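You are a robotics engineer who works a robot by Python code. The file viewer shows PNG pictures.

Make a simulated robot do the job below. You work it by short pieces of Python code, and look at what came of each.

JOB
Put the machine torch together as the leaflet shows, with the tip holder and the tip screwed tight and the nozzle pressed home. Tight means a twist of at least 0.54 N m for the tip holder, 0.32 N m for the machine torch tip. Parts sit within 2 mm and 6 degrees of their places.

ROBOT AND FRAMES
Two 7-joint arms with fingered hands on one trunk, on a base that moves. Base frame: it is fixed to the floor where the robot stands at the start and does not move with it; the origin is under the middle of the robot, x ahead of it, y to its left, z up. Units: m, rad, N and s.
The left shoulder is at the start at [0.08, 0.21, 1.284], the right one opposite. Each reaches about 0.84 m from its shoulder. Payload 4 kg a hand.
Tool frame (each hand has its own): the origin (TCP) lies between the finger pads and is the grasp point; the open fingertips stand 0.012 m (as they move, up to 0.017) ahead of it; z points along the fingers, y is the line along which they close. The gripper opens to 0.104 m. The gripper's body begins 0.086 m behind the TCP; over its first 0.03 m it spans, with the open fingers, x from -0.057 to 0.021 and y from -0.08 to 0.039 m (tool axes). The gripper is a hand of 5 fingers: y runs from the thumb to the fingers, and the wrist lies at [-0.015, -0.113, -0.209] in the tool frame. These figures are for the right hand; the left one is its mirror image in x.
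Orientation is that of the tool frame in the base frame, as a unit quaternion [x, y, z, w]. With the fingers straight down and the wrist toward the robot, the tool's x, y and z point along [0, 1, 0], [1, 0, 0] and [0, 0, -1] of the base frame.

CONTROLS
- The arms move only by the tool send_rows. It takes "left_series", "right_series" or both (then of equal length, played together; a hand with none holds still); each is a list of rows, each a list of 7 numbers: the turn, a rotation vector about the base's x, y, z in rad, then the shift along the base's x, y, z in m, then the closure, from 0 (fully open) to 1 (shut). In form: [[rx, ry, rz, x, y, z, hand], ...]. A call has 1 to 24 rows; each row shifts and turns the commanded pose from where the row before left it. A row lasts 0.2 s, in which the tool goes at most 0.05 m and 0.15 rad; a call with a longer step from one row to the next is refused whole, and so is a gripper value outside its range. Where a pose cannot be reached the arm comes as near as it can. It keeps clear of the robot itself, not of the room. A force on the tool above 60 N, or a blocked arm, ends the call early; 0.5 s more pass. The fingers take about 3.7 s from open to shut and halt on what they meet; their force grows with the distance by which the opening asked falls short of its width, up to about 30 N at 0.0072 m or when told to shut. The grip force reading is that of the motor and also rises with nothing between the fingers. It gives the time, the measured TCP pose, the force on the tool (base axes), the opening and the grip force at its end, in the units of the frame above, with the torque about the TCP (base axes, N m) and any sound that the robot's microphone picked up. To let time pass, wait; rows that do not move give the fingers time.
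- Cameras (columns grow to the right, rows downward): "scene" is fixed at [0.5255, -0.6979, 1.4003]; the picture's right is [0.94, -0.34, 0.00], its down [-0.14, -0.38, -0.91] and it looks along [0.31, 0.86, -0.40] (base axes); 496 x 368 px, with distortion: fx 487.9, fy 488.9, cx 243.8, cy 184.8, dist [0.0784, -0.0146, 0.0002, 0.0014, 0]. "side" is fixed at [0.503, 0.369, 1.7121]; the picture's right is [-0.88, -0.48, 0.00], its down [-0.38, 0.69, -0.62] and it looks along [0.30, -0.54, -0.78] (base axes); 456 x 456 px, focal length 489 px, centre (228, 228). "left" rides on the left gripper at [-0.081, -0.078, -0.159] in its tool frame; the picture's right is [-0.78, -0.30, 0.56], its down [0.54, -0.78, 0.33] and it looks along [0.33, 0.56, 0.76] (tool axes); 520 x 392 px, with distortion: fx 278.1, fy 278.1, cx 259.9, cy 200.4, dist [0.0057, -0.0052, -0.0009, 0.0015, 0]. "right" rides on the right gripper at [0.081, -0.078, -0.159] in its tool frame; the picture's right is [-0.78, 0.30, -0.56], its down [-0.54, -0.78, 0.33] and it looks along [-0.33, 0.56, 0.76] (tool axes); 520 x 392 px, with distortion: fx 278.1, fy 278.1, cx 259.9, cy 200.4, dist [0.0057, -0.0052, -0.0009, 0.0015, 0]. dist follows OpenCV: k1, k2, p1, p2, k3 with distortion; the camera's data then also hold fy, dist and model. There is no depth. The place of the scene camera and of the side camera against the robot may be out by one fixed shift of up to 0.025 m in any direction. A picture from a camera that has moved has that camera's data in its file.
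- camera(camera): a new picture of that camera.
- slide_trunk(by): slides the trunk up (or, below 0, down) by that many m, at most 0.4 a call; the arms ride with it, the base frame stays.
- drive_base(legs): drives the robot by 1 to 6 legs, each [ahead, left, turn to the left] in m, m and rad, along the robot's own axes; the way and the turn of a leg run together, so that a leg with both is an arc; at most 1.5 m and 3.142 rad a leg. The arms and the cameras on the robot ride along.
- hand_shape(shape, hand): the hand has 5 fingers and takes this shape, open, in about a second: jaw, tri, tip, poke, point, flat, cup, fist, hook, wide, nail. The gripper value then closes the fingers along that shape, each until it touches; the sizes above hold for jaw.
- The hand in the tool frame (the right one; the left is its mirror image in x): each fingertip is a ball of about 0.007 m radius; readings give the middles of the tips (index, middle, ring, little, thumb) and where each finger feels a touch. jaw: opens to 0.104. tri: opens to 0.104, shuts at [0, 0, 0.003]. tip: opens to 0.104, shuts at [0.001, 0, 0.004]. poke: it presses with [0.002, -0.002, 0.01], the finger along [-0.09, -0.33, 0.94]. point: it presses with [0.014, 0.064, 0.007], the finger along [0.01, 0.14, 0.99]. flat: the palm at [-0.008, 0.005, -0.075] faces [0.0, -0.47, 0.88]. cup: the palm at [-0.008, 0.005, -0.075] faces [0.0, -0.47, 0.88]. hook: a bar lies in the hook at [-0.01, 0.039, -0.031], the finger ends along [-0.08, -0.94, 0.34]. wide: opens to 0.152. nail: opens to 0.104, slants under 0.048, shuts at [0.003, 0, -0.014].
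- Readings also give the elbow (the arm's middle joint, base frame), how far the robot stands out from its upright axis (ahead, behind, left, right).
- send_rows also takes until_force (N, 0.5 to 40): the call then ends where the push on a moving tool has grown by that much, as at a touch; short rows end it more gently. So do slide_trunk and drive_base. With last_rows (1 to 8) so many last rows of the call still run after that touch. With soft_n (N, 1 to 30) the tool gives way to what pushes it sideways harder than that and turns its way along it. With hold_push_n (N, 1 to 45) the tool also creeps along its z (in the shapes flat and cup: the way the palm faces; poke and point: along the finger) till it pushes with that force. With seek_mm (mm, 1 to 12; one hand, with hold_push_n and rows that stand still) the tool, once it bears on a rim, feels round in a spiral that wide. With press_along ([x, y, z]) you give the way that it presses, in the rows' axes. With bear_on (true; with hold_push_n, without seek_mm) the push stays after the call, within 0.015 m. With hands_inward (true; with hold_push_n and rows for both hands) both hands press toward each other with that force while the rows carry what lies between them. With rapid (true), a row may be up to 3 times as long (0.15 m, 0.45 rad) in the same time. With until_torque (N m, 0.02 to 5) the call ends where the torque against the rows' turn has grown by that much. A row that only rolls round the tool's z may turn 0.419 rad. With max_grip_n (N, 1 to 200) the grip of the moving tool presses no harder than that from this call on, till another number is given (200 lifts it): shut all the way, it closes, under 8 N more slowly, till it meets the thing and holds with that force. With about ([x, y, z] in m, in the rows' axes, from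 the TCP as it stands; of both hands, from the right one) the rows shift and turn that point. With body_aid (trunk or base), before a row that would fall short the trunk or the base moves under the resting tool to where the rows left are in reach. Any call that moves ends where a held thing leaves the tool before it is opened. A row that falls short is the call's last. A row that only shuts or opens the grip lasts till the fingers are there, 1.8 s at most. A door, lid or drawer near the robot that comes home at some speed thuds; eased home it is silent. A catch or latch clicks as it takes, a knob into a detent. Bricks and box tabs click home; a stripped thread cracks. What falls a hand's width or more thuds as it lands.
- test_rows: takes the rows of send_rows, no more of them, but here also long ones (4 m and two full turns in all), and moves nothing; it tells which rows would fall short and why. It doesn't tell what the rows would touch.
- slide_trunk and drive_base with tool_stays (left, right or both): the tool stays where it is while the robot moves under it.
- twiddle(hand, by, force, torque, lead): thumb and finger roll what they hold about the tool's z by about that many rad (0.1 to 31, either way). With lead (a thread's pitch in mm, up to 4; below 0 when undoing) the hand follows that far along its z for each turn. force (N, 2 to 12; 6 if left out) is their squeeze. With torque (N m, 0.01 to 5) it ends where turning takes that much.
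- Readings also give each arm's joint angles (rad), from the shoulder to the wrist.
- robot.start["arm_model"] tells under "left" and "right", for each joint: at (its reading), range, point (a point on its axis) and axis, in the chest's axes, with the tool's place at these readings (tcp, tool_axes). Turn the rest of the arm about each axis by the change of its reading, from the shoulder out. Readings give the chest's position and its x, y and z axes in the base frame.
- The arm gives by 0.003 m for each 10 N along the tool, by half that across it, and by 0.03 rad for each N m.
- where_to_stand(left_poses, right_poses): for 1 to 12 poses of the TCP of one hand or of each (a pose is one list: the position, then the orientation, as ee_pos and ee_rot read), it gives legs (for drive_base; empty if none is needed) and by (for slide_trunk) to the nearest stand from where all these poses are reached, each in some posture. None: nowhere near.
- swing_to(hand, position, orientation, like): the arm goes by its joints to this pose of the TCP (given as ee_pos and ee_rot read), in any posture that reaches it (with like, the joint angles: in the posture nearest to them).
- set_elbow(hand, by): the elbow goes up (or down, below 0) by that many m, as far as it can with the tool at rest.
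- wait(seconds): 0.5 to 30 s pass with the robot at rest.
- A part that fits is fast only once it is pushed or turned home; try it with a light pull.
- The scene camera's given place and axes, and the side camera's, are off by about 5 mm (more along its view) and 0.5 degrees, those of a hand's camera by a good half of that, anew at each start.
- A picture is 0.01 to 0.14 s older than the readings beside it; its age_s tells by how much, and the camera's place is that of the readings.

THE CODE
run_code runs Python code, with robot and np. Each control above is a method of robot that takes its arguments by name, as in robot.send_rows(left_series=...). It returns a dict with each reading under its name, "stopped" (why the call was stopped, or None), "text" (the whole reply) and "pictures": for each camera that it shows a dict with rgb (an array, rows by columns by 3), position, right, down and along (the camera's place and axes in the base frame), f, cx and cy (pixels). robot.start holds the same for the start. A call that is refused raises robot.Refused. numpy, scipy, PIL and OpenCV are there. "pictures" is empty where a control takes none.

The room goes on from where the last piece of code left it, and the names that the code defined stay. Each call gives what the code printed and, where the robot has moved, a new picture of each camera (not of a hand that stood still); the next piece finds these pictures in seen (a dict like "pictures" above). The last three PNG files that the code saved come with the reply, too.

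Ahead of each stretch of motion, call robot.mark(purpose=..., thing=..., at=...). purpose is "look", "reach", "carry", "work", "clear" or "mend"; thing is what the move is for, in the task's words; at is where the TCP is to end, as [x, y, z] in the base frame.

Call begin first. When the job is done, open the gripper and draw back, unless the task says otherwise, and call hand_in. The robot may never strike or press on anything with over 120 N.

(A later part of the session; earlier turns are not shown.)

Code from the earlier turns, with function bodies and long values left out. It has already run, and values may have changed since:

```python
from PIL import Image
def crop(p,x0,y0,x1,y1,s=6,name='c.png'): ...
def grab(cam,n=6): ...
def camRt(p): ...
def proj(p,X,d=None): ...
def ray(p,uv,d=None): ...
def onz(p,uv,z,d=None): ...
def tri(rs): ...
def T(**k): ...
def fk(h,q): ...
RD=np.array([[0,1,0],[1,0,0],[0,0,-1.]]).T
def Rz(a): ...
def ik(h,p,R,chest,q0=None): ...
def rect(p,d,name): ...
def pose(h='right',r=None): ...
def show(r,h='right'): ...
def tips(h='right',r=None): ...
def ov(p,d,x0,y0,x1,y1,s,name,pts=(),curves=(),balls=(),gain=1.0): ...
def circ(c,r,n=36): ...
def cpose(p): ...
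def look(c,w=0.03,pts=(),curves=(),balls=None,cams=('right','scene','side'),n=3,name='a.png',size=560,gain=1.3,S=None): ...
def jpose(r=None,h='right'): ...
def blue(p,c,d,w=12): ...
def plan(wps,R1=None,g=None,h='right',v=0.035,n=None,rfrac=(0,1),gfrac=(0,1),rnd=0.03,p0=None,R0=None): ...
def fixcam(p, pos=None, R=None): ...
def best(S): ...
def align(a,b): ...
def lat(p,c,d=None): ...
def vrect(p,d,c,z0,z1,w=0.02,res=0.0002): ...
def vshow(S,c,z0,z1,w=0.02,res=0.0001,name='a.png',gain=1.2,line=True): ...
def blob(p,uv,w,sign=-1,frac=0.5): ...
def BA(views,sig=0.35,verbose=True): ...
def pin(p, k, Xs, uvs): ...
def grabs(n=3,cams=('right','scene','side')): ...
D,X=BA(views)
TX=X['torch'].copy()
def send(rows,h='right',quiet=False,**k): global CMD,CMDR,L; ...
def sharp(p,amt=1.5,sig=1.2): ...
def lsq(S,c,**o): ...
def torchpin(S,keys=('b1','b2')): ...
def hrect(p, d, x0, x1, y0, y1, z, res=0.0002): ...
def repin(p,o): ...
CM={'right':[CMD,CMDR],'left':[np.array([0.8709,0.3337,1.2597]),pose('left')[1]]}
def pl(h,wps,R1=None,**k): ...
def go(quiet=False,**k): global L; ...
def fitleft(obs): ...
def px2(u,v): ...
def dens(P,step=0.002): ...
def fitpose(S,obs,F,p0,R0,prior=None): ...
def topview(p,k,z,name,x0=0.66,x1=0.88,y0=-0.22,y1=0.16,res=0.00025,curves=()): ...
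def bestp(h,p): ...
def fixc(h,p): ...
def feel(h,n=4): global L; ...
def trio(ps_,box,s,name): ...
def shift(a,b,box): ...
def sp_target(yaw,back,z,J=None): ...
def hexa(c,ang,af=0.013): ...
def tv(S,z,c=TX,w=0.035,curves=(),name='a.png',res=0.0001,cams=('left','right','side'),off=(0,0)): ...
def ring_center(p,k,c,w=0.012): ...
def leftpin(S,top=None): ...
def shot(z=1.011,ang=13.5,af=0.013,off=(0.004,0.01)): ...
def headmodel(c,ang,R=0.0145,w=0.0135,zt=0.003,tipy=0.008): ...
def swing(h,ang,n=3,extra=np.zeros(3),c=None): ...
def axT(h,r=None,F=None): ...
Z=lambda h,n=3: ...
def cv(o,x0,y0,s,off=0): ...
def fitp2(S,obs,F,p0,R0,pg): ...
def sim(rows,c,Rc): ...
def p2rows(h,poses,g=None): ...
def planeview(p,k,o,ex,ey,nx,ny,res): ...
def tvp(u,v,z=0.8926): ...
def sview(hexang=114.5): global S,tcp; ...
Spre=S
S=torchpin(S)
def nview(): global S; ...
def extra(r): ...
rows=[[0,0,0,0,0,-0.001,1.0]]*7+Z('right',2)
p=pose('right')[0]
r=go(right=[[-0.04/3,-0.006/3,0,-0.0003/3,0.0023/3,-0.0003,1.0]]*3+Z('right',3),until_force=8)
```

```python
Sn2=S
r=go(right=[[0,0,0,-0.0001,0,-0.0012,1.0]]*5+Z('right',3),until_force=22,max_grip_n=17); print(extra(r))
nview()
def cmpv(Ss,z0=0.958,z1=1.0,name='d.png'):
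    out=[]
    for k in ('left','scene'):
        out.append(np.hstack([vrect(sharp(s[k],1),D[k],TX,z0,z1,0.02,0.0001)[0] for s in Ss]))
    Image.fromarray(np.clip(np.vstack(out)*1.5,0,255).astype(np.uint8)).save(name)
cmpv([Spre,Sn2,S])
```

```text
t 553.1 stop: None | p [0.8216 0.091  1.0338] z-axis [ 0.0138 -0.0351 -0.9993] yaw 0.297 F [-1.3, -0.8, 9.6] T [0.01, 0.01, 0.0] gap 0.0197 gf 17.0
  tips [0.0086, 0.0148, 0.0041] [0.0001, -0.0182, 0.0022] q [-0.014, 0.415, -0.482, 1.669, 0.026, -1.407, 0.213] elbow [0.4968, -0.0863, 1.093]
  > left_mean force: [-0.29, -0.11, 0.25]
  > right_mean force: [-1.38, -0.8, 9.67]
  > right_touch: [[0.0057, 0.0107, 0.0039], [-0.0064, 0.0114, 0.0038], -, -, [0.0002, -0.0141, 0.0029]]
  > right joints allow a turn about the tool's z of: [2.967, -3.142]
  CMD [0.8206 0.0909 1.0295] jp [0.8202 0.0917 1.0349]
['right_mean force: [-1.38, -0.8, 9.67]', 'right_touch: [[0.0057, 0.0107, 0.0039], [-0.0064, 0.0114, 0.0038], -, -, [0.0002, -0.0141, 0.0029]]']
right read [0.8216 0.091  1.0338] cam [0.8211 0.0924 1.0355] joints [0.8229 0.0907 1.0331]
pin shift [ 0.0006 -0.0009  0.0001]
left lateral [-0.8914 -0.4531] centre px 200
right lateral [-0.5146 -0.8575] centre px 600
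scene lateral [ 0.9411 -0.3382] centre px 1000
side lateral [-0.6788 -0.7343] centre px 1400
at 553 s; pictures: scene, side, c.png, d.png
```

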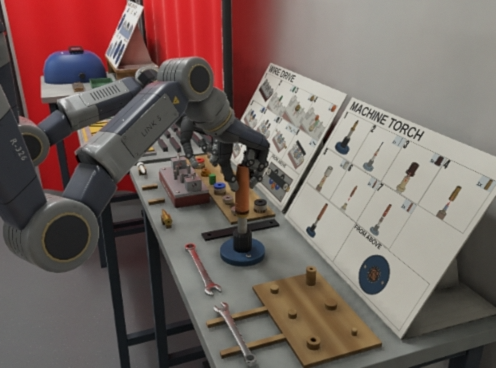

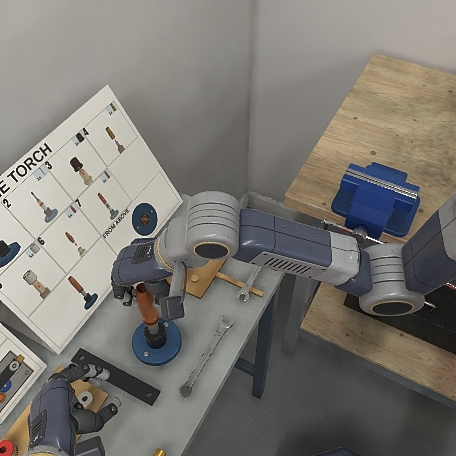

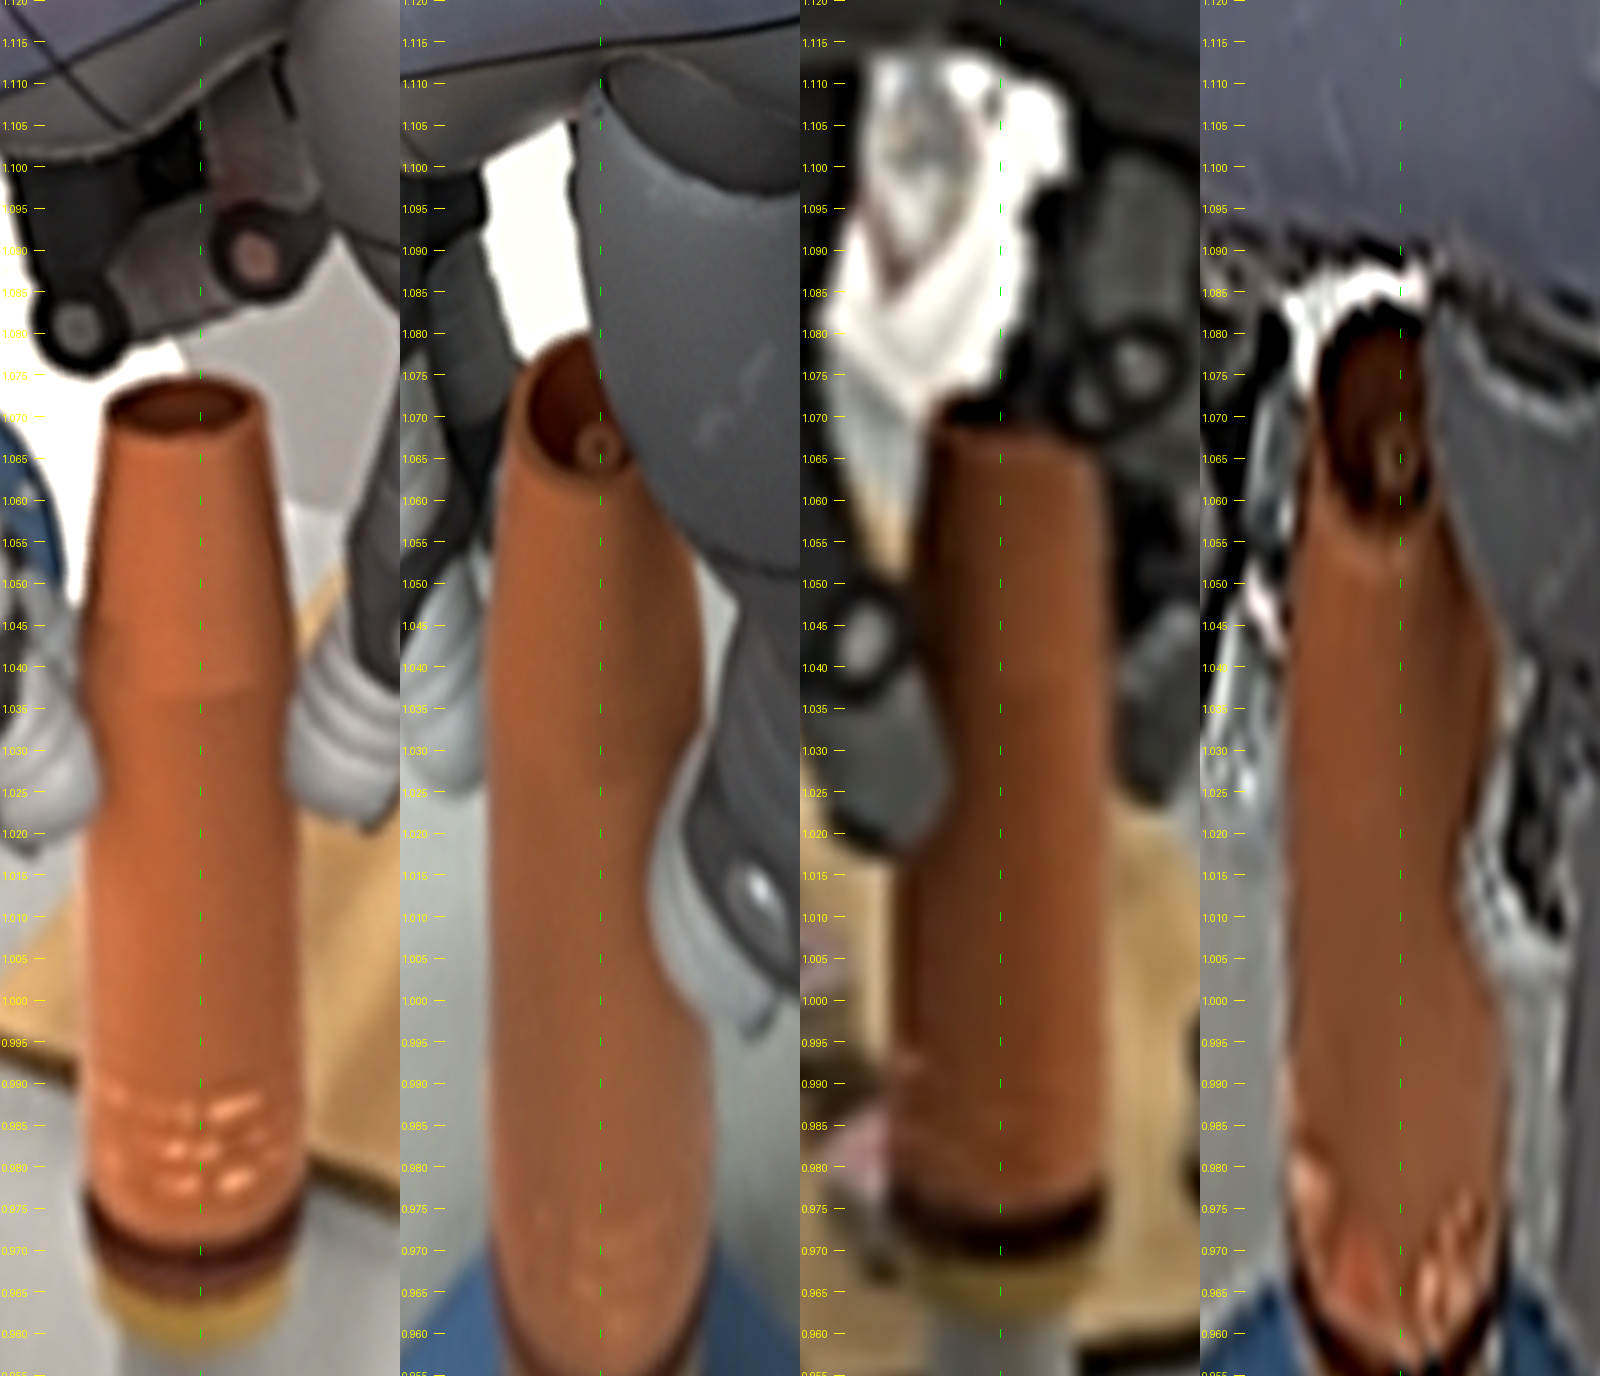

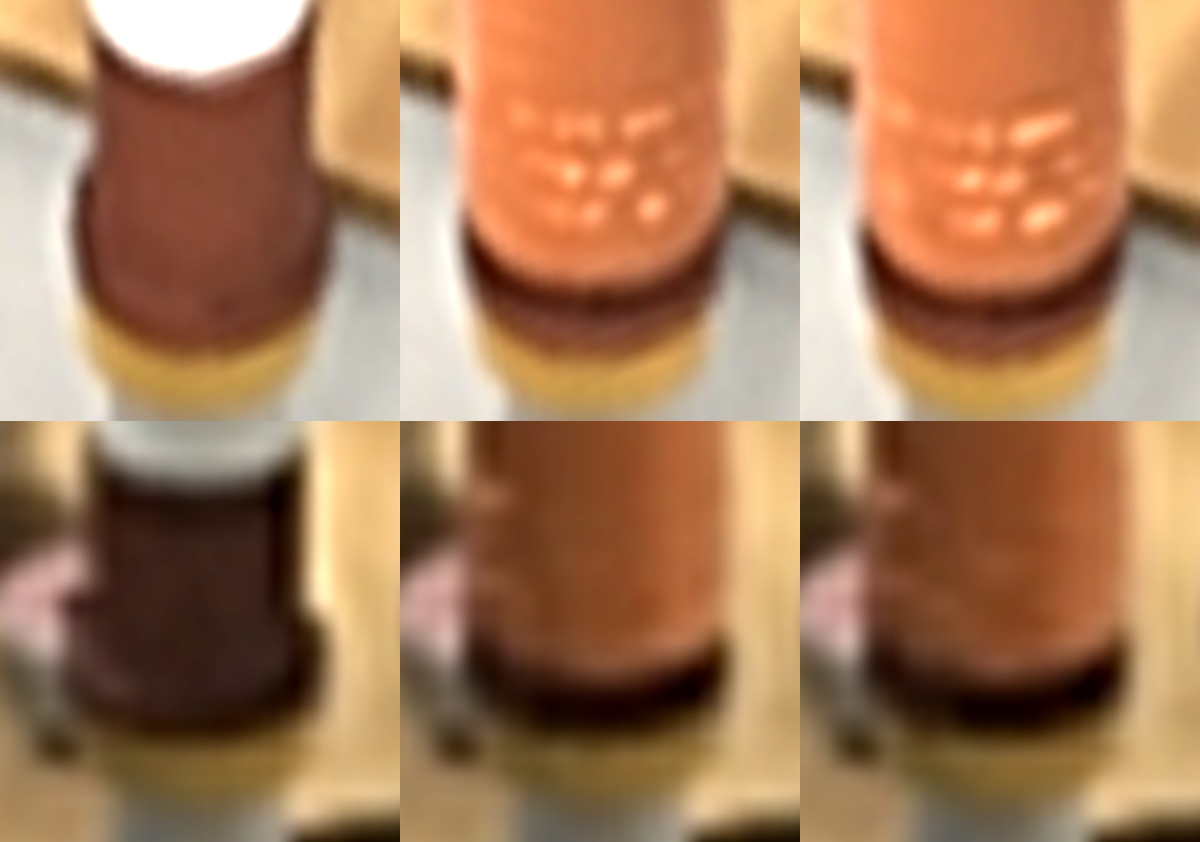

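```python
Sn3=S
r=go(right=[[0,0,0,-0.0002,-0.0002,-0.0012,1.0]]*6+Z('right',3),until_force=16); print(extra(r))
nview(); cmpv([Sn2,Sn3,S])
```

```text
t 555.1 stop: None | p [0.8215 0.0913 1.0296] z-axis [ 0.019  -0.0315 -0.9993] yaw 0.298 F [0.9, 0.2, 13.3] T [0.01, -0.03, -0.01] gap 0.0202 gf 17.1
  tips [0.0086, 0.0148, 0.0041] [0.0001, -0.0182, 0.0022] q [-0.009, 0.398, -0.483, 1.674, 0.021, -1.388, 0.208] elbow [0.4891, -0.087, 1.0906]
  > left_mean force: [0.14, 0.21, 0.36]
  > right_mean force: [1.15, 0.69, 13.29]
  > right_touch: [[0.0068, 0.0107, 0.0041], [-0.0064, 0.0116, 0.0033], -, -, [0.0001, -0.0134, 0.0022]]
  > right joints allow a turn about the tool's z of: [2.967, -3.142]
  > heard: snap
  CMD [0.8194 0.0897 1.0223] jp [0.8193 0.0915 1.0316]
['right_mean force: [1.15, 0.69, 13.29]', 'right_touch: [[0.0068, 0.0107, 0.0041], [-0.0064, 0.0116, 0.0033], -, -, [0.0001, -0.0134, 0.0022]]', 'heard: snap']
right read [0.8215 0.0913 1.0296] cam [0.82   0.0917 1.0291] joints [0.822  0.0905 1.0298]
pin shift [ 0.0006 -0.0006 -0.0003]
left lateral [-0.8918 -0.4525] centre px 200
right lateral [-0.5038 -0.8638] centre px 600
scene lateral [ 0.9411 -0.3382] centre px 1000
side lateral [-0.6788 -0.7343] centre px 1400
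at 555 s; pictures: scene, right, side, c.png, d.png
```

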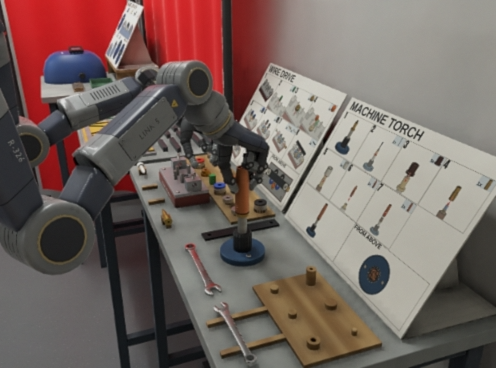

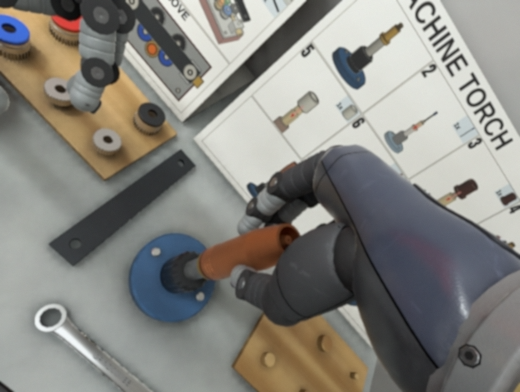

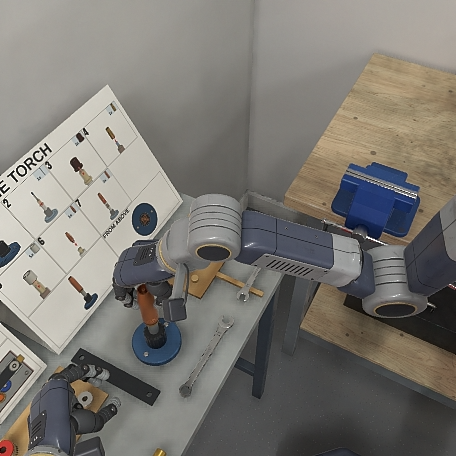

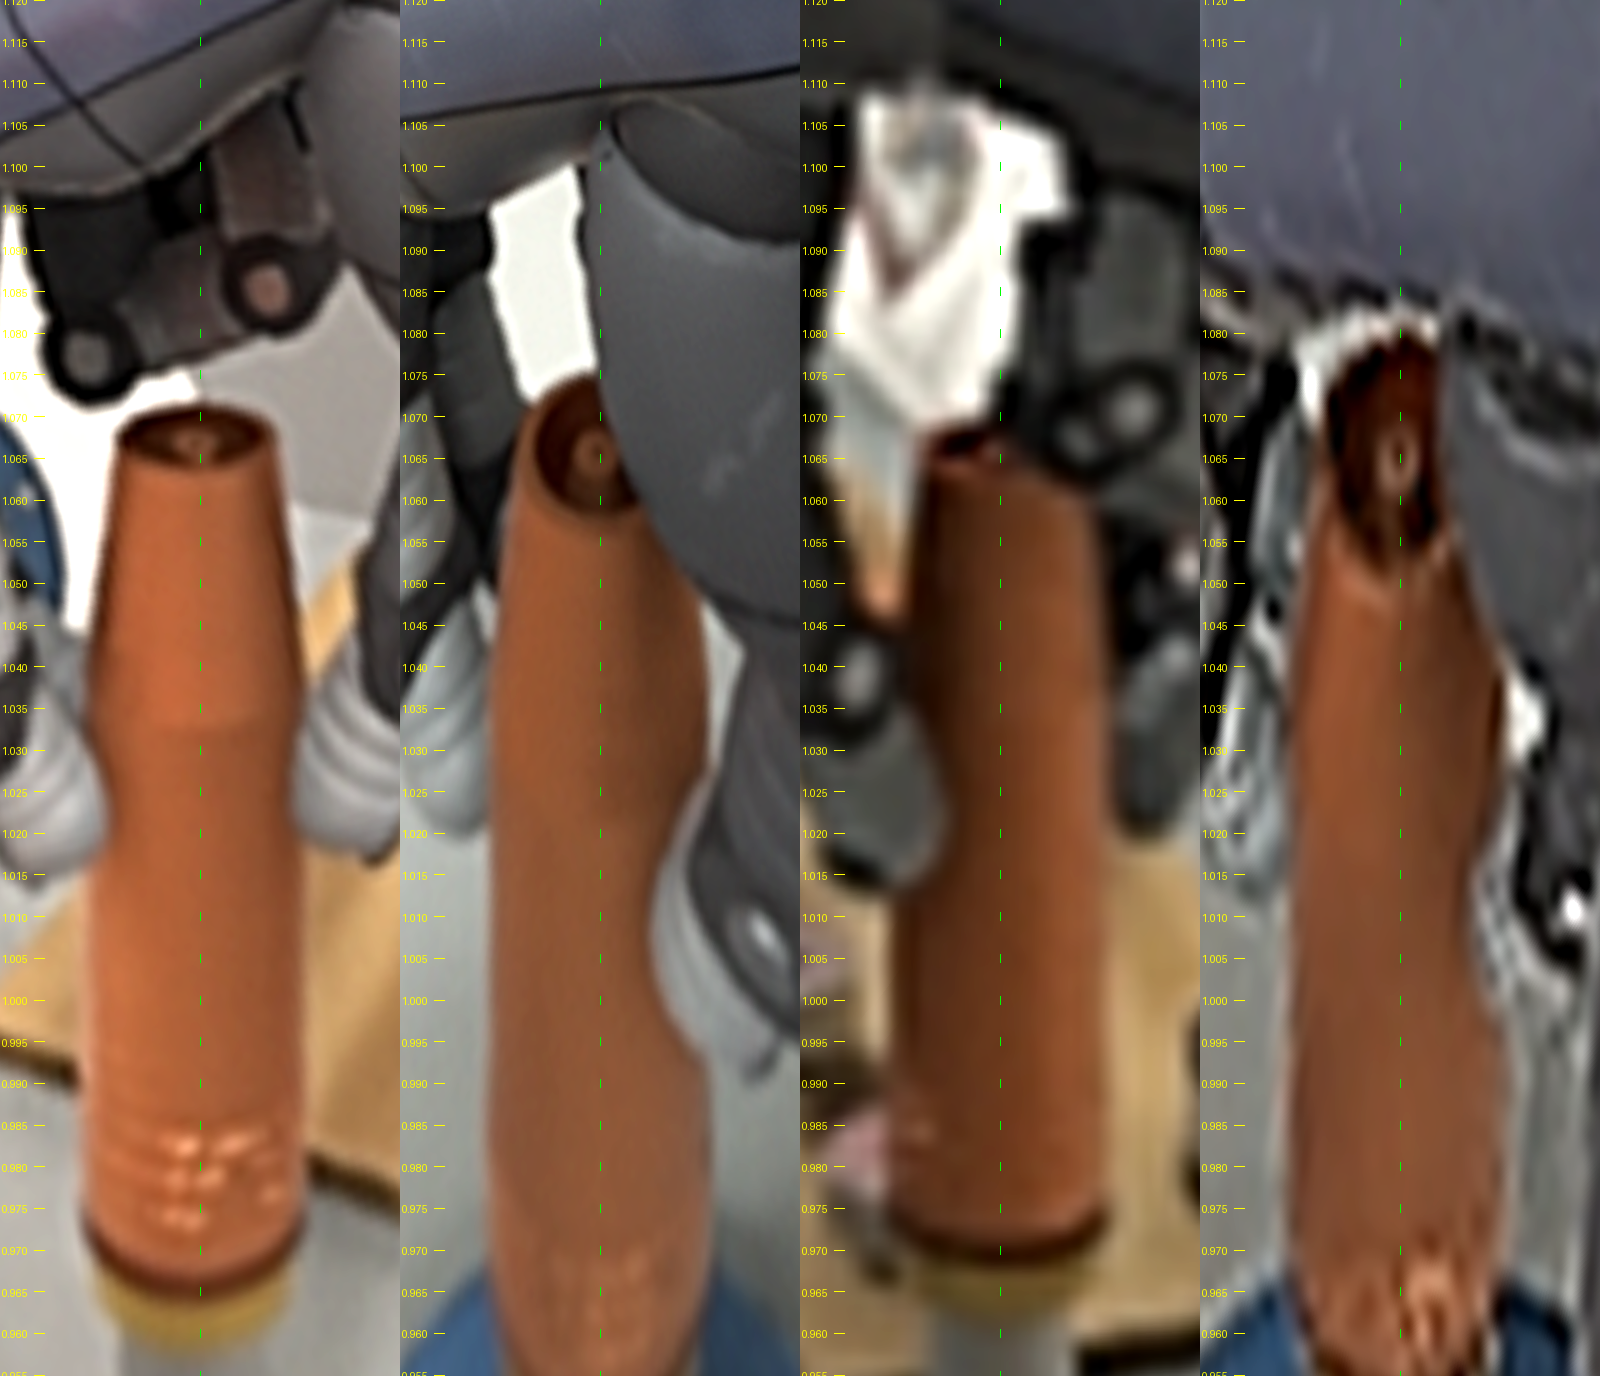

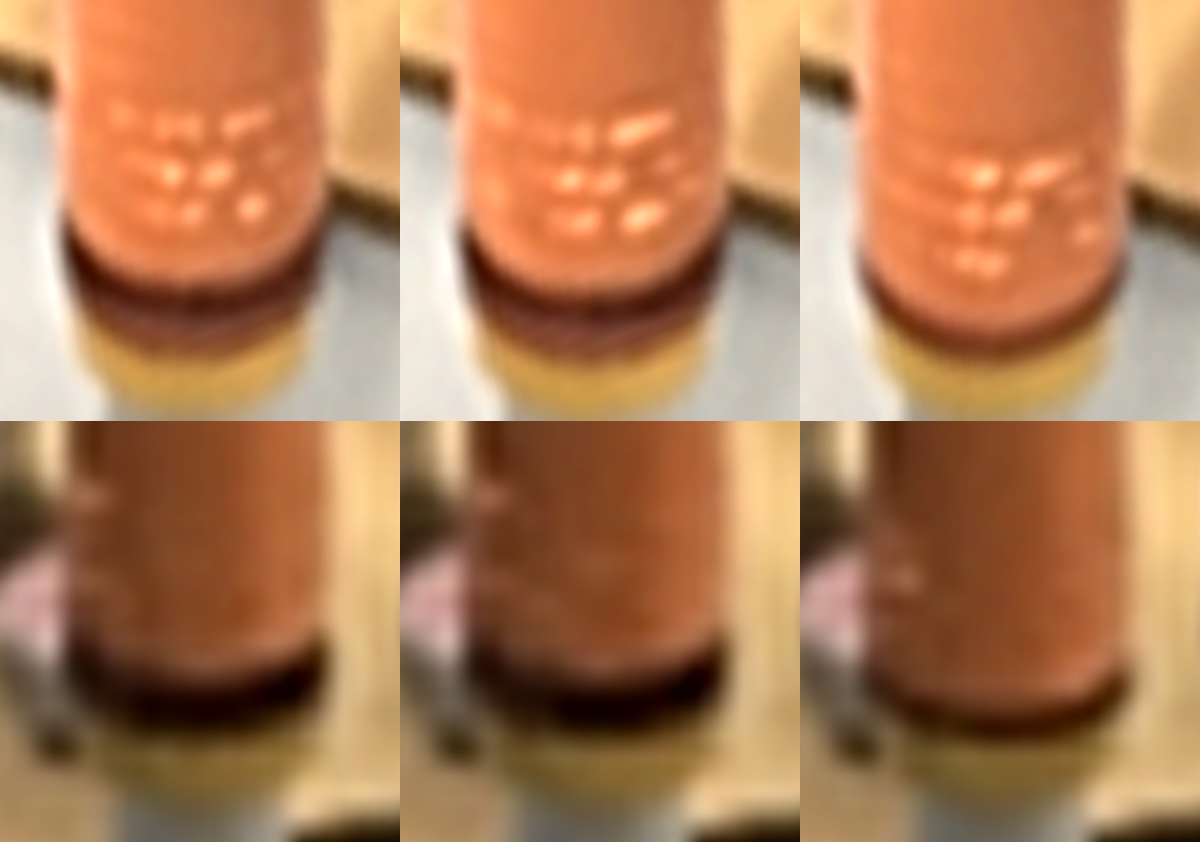

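```python
Sn4=S
r=go(right=[[0,0,0,0.0003,0.0002,0.0021,1.0]]*5+Z('right',3),max_grip_n=13); print(extra(r))
nview(); cmpv([Sn3,Sn4,S])
```

```text
t 556.8 stop: None | p [0.8215 0.0917 1.032 ] z-axis [ 0.0055 -0.0364 -0.9993] yaw 0.298 F [-0.5, 1.0, -0.1] T [0.01, 0.02, 0.03] gap 0.0194 gf 13.0
  tips [0.0086, 0.0148, 0.0041] [-0.0001, -0.0194, 0.0025] q [-0.014, 0.414, -0.482, 1.669, 0.026, -1.41, 0.211] elbow [0.4949, -0.0922, 1.0927]
  > left_mean force: [-0.05, -0.41, -0.11]
  > right_mean force: [-1.73, 0.17, 0.11]
  > right_touch: [[0.0056, 0.0111, 0.0041], [-0.0067, 0.0118, 0.003], -, -, [0.0001, -0.0136, 0.0032]]
  > right joints allow a turn about the tool's z of: [2.967, -3.142]
  CMD [0.8209 0.0907 1.0328] jp [0.8191 0.0915 1.0337]
['right_mean force: [-1.73, 0.17, 0.11]', 'right_touch: [[0.0056, 0.0111, 0.0041], [-0.0067, 0.0118, 0.003], -, -, [0.0001, -0.0136, 0.0032]]']
right read [0.8215 0.0917 1.032 ] cam [0.8209 0.0925 1.0313] joints [0.8218 0.0905 1.0319]
pin shift [ 0.0003 -0.0015 -0.0003]
left lateral [-0.8922 -0.4516] centre px 200
right lateral [-0.5133 -0.8582] centre px 600
scene lateral [ 0.9411 -0.3382] centre px 1000
side lateral [-0.6788 -0.7343] centre px 1400
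at 557 s; pictures: scene, side, c.png, d.png
```

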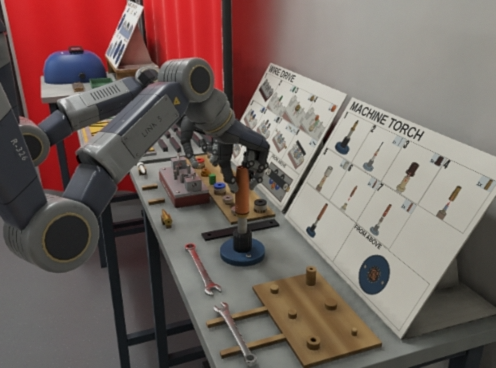

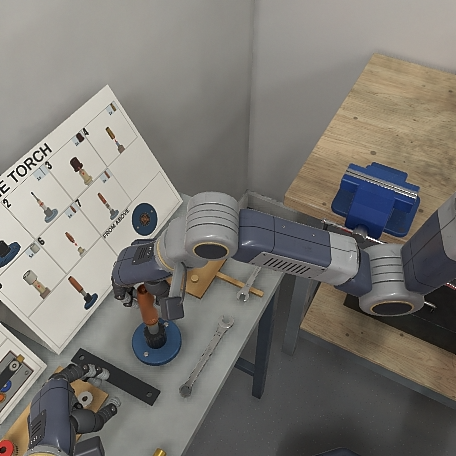

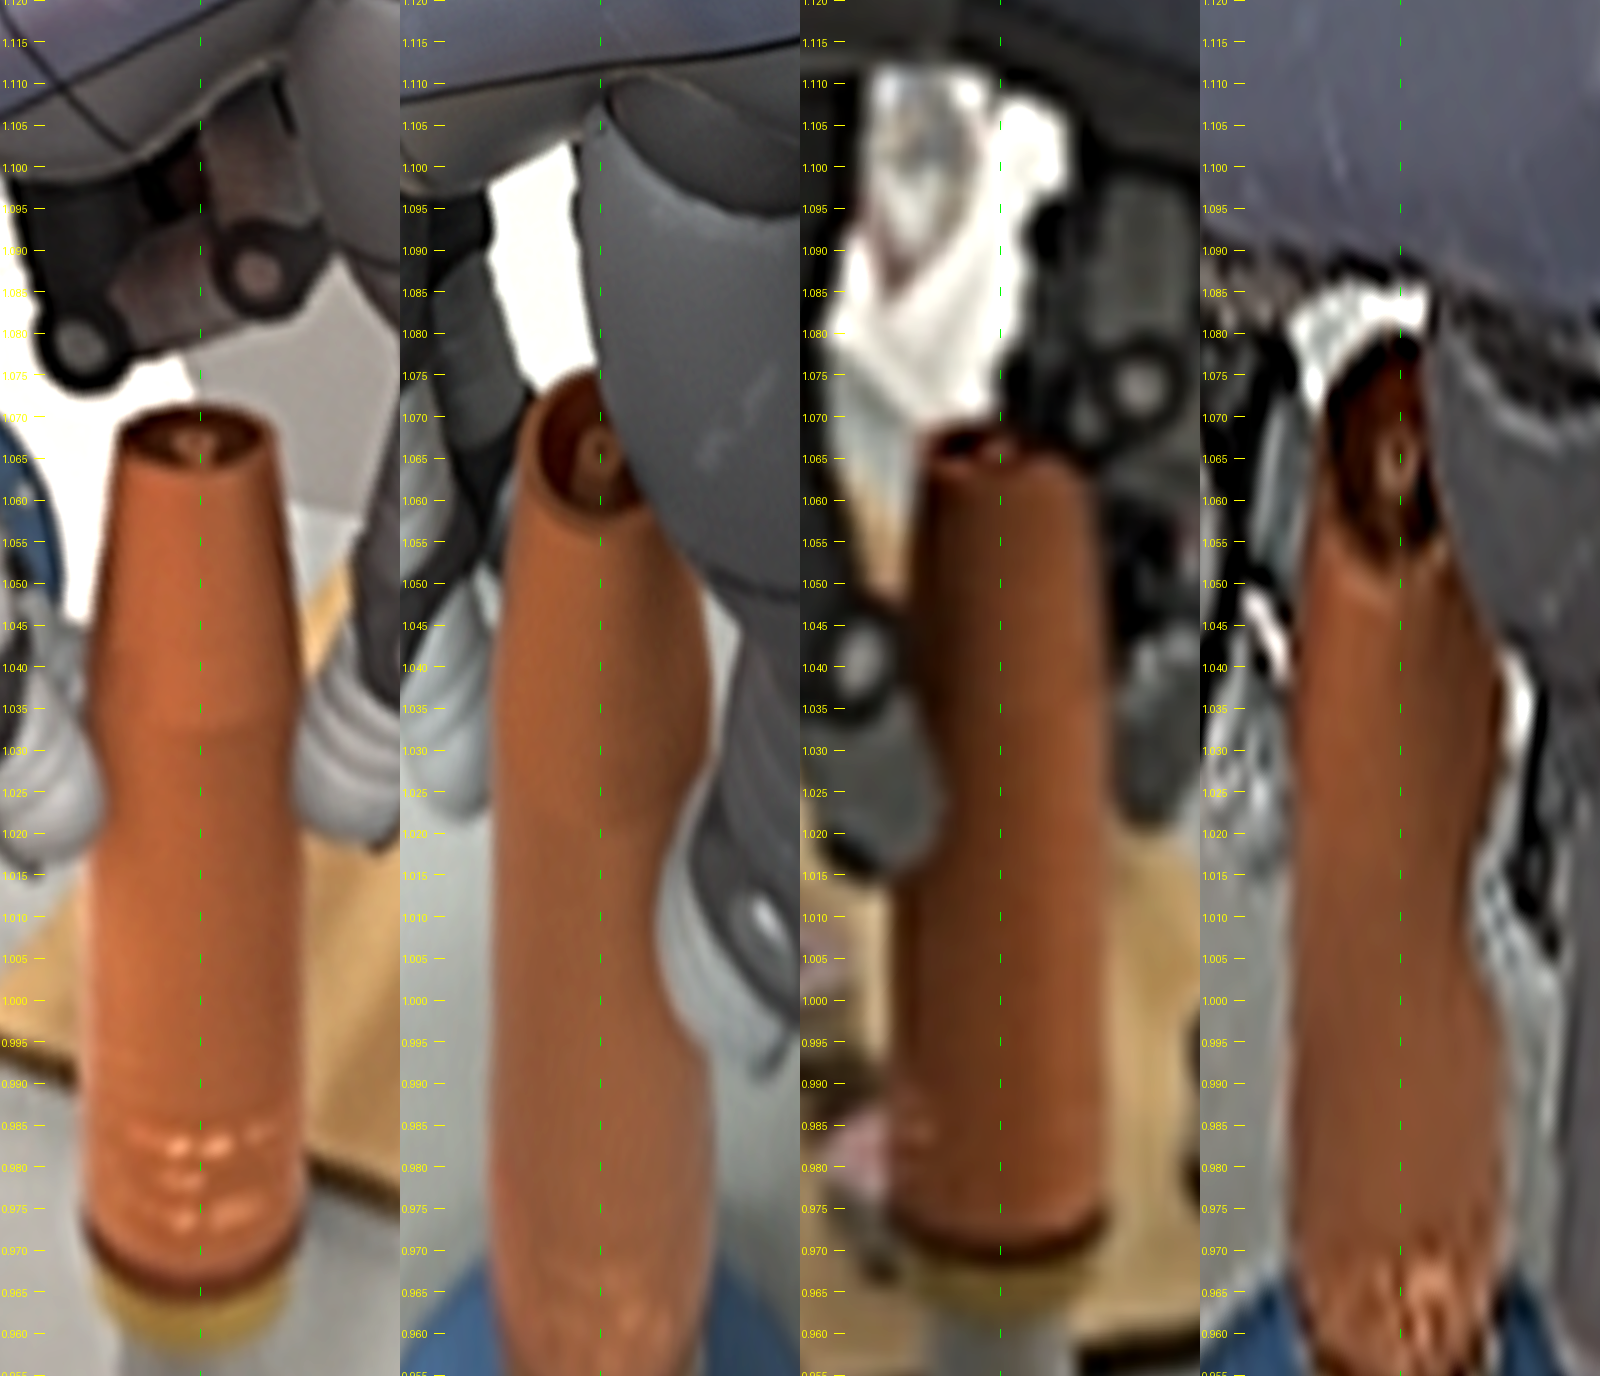

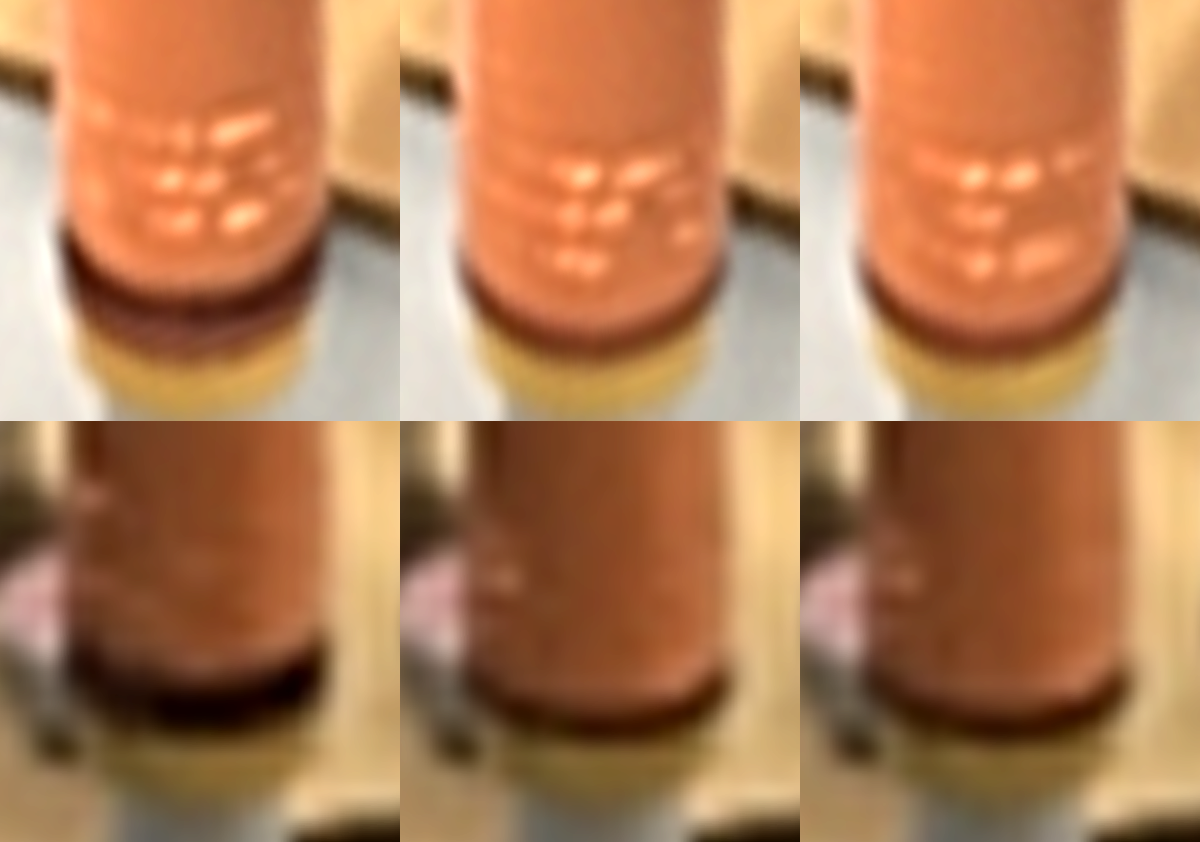

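```python
r=go(right=[[0,0,0,-0.0001,0,0.0011,1.0]]*3+Z('right',3)); print(extra(r))
S=grabs(5,('left','scene')); cmpv([Sn3,Sn4,S])
```

```text
t 558.1 stop: None | p [0.8219 0.0909 1.0326] z-axis [ 0.0055 -0.0364 -0.9993] yaw 0.298 F [-0.2, -0.1, -2.7] T [0.02, -0.03, 0.03] gap 0.0189 gf 13.2
  tips [0.0086, 0.0148, 0.0041] [0.0006, -0.0182, 0.0035] q [-0.016, 0.412, -0.482, 1.677, 0.026, -1.419, 0.211] elbow [0.4937, -0.0901, 1.0904]
  > left_mean force: [0.15, -0.13, 0.13]
  > right_mean force: [-0.42, 0.81, -1.35]
  > right_touch: [[0.0062, 0.0114, 0.0038], [-0.0069, 0.011, 0.0037], -, -, [0.0, -0.0127, 0.0034]]
  > right joints allow a turn about the tool's z of: [2.967, -3.142]
  CMD [0.8206 0.0907 1.0361] jp [0.8187 0.0921 1.0339]
['right_mean force: [-0.42, 0.81, -1.35]', 'right_touch: [[0.0062, 0.0114, 0.0038], [-0.0069, 0.011, 0.0037], -, -, [0.0, -0.0127, 0.0034]]']
at 558 s; pictures: scene, side, d.png
```

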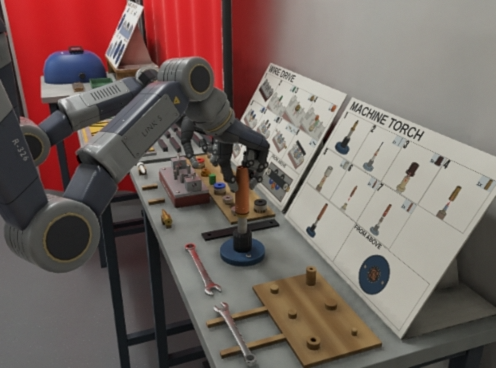

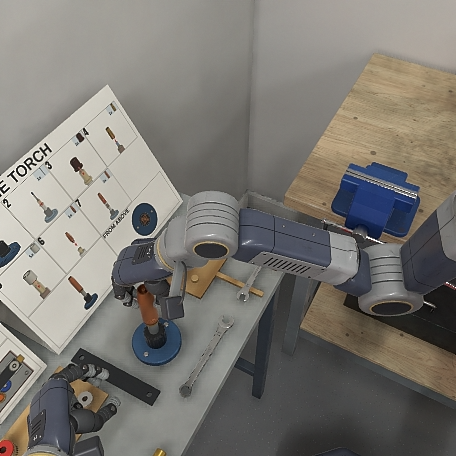

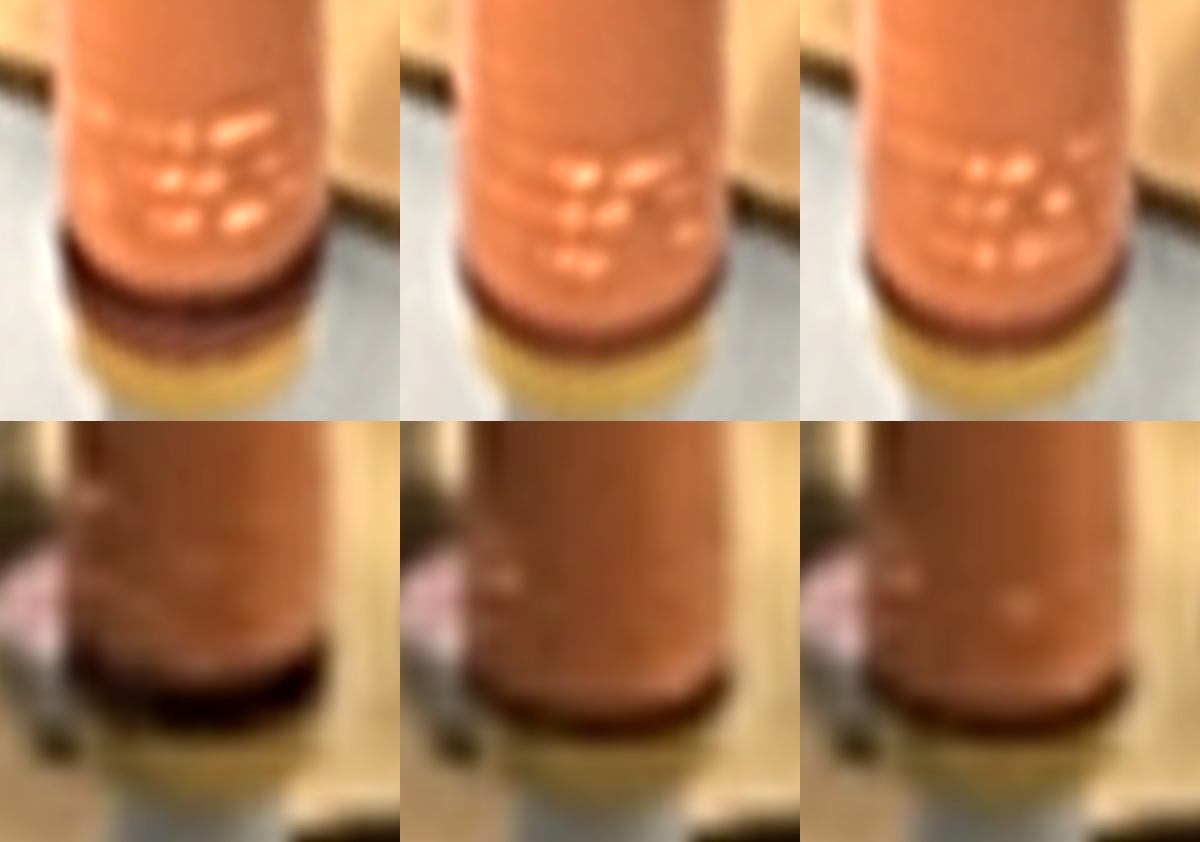

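```python
r=go(right=[[0,0,0,0,0,0.001,1.0]]*2+Z('right',3)); print(extra(r))
S=grabs(5,('left','scene')); cmpv([Sn3,Sn4,S])
```

```text
t 559.2 stop: None | p [0.821  0.0919 1.0336] z-axis [ 0.0055 -0.0364 -0.9993] yaw 0.298 F [-0.8, 0.2, -4.7] T [0.01, -0.02, 0.03] gap 0.019 gf 13.5
  tips [0.0091, 0.0159, 0.0037] [0.0006, -0.0182, 0.0035] q [-0.016, 0.414, -0.48, 1.681, 0.026, -1.422, 0.211] elbow [0.4943, -0.0899, 1.0917]
  > left_mean force: [0.0, -0.11, 0.04]
  > right_mean force: [-0.27, 0.69, -4.3]
  > right_touch: [[0.0056, 0.0117, 0.004], [-0.0071, 0.0108, 0.0038], -, -, [0.0001, -0.0137, 0.0032]]
  > right joints allow a turn about the tool's z of: [2.967, -3.142]
  CMD [0.8206 0.0907 1.0381] jp [0.8193 0.0915 1.0359]
['right_mean force: [-0.27, 0.69, -4.3]', 'right_touch: [[0.0056, 0.0117, 0.004], [-0.0071, 0.0108, 0.0038], -, -, [0.0001, -0.0137, 0.0032]]']
at 559 s; pictures: scene, side, d.png
```

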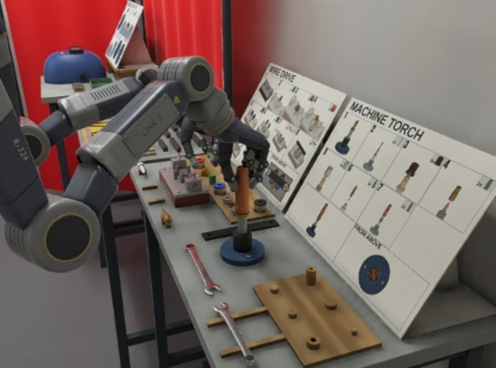

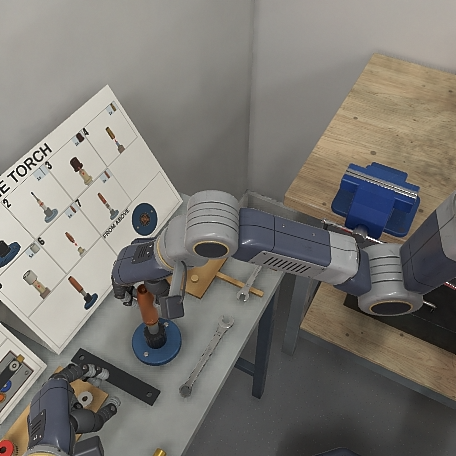

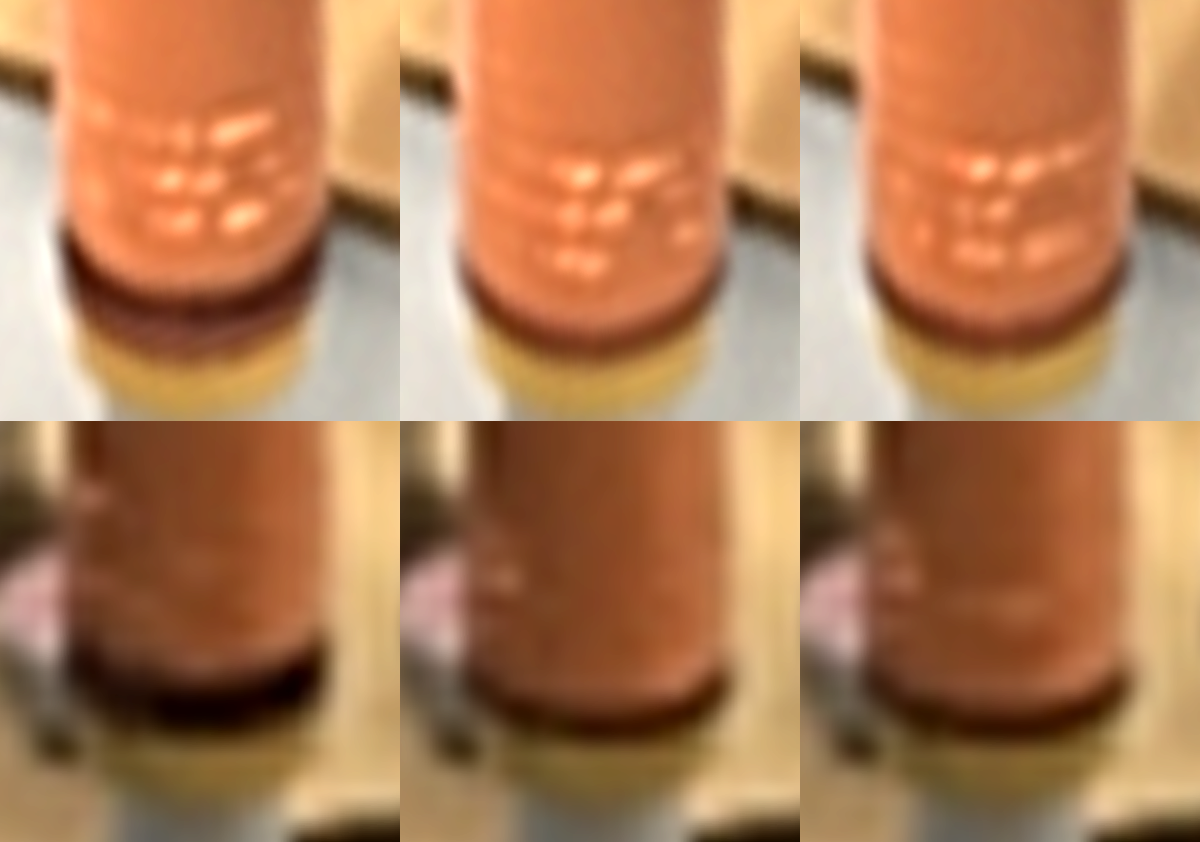

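```python
robot.mark(purpose='clear',thing='nozzle',at=[0.77,-0.08,1.11])
r=go(right=[[0,0,0,0,0,-0.003,1.0],[0,0,0,0,0,0,0.6]],quiet=True); print(r['right_finger_gap'],extra(r),r['right_ft_force'])
assert not r.get('right_touch')
rr=pl('right',[[0.8208,0.091,1.115],[0.77,-0.08,1.11]],Rz(0.3)@RD,g=0.0,n=13,rfrac=(0.3,1),rnd=0.025)
lr=pl('left',[[0.76,0.265,1.06]],None,g=0.0,n=13)
print(robot.test_rows(left_series=lr,right_series=rr)['text'])
r=go(left=lr,right=rr); print(extra(r))
S=grabs(5,('left','right','scene','side')); S['right']=fixc('right',S['right'])
vshow({k:sharp(S[k],1) for k in ('left','scene','side')},TX,0.88,1.085,w=0.05,res=0.00018,name='c.png',gain=1.2)
st=robot.start['pictures']
W=Image.new('RGB',(992,368+456))
W.paste(Image.fromarray(st['scene']['rgb']),(0,0));W.paste(Image.fromarray(S['scene']['rgb']),(496,0));W.paste(Image.fromarray(st['side']['rgb']),(0,368));W.paste(Image.fromarray(S['side']['rgb']),(496,368))
W.resize((1786,1483),Image.LANCZOS).save('a.png')
```

```text
0.0413 [] [0.4, 0.2, 0.1]
every row is in reach
left fingertips at the last pose, as now bent (base frame): [[0.773, 0.251, 1.065], [0.781, 0.261, 1.055], [0.771, 0.322, 1.084], [0.776, 0.333, 1.081], [0.741, 0.272, 1.053]]
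right fingertips at the last pose, as now bent (base frame): [[0.795, -0.063, 1.106], [0.8, -0.08, 1.106], [0.771, -0.106, 1.165], [0.774, -0.118, 1.171], [0.743, -0.088, 1.106]]
t 564.2 stop: None | p [0.7588 0.2667 1.0596] z-axis [-0.1275 -0.6557 -0.7442] yaw -0.418 F [-0.3, 0.8, 0.5] T [0.01, -0.01, 0.02] gap 0.1024 gf 0.0
  tips [-0.0091, 0.0579, 0.0032] [-0.0003, -0.0589, 0.0027] q [0.351, 0.199, 0.04, 1.676, 1.051, -1.6, -0.433] elbow [0.4285, 0.3512, 1.0779]
  > left joints allow a turn about the tool's z of: [2.618, -1.571]
  > right joints allow a turn about the tool's z of: [3.84, -3.491]
  CMD [0.76  0.265 1.06 ] jp [0.7571 0.2678 1.0607]
t 564.2 stop: None | p [ 0.7698 -0.0793  1.1106] z-axis [ 0.0044 -0.0008 -1.    ] yaw 0.299 F [-0.2, 0.5, 0.2] T [-0.04, 0.02, -0.01] gap 0.1039 gf 0.0
  tips [0.0089, 0.0589, 0.0032] [0.0, -0.0601, 0.0025] q [0.363, 0.368, -0.229, 2.037, 0.34, -1.768, -0.251] elbow [0.4708, -0.1167, 1.0864]
  > left joints allow a turn about the tool's z of: [2.618, -1.571]
  > right joints allow a turn about the tool's z of: [3.84, -3.491]
  CMD [ 0.77 -0.08  1.11] jp [ 0.7663 -0.0783  1.1115]
[]
right read [ 0.7698 -0.0793  1.1106] cam [ 0.7686 -0.0798  1.1096] joints [ 0.769  -0.0793  1.1097]
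left lateral [-0.873  -0.4876] centre px 278
scene lateral [ 0.9411 -0.3382] centre px 834
side lateral [-0.6788 -0.7343] centre px 1390
at 564 s; pictures: scene, right, left, side, c.png, a.png
```

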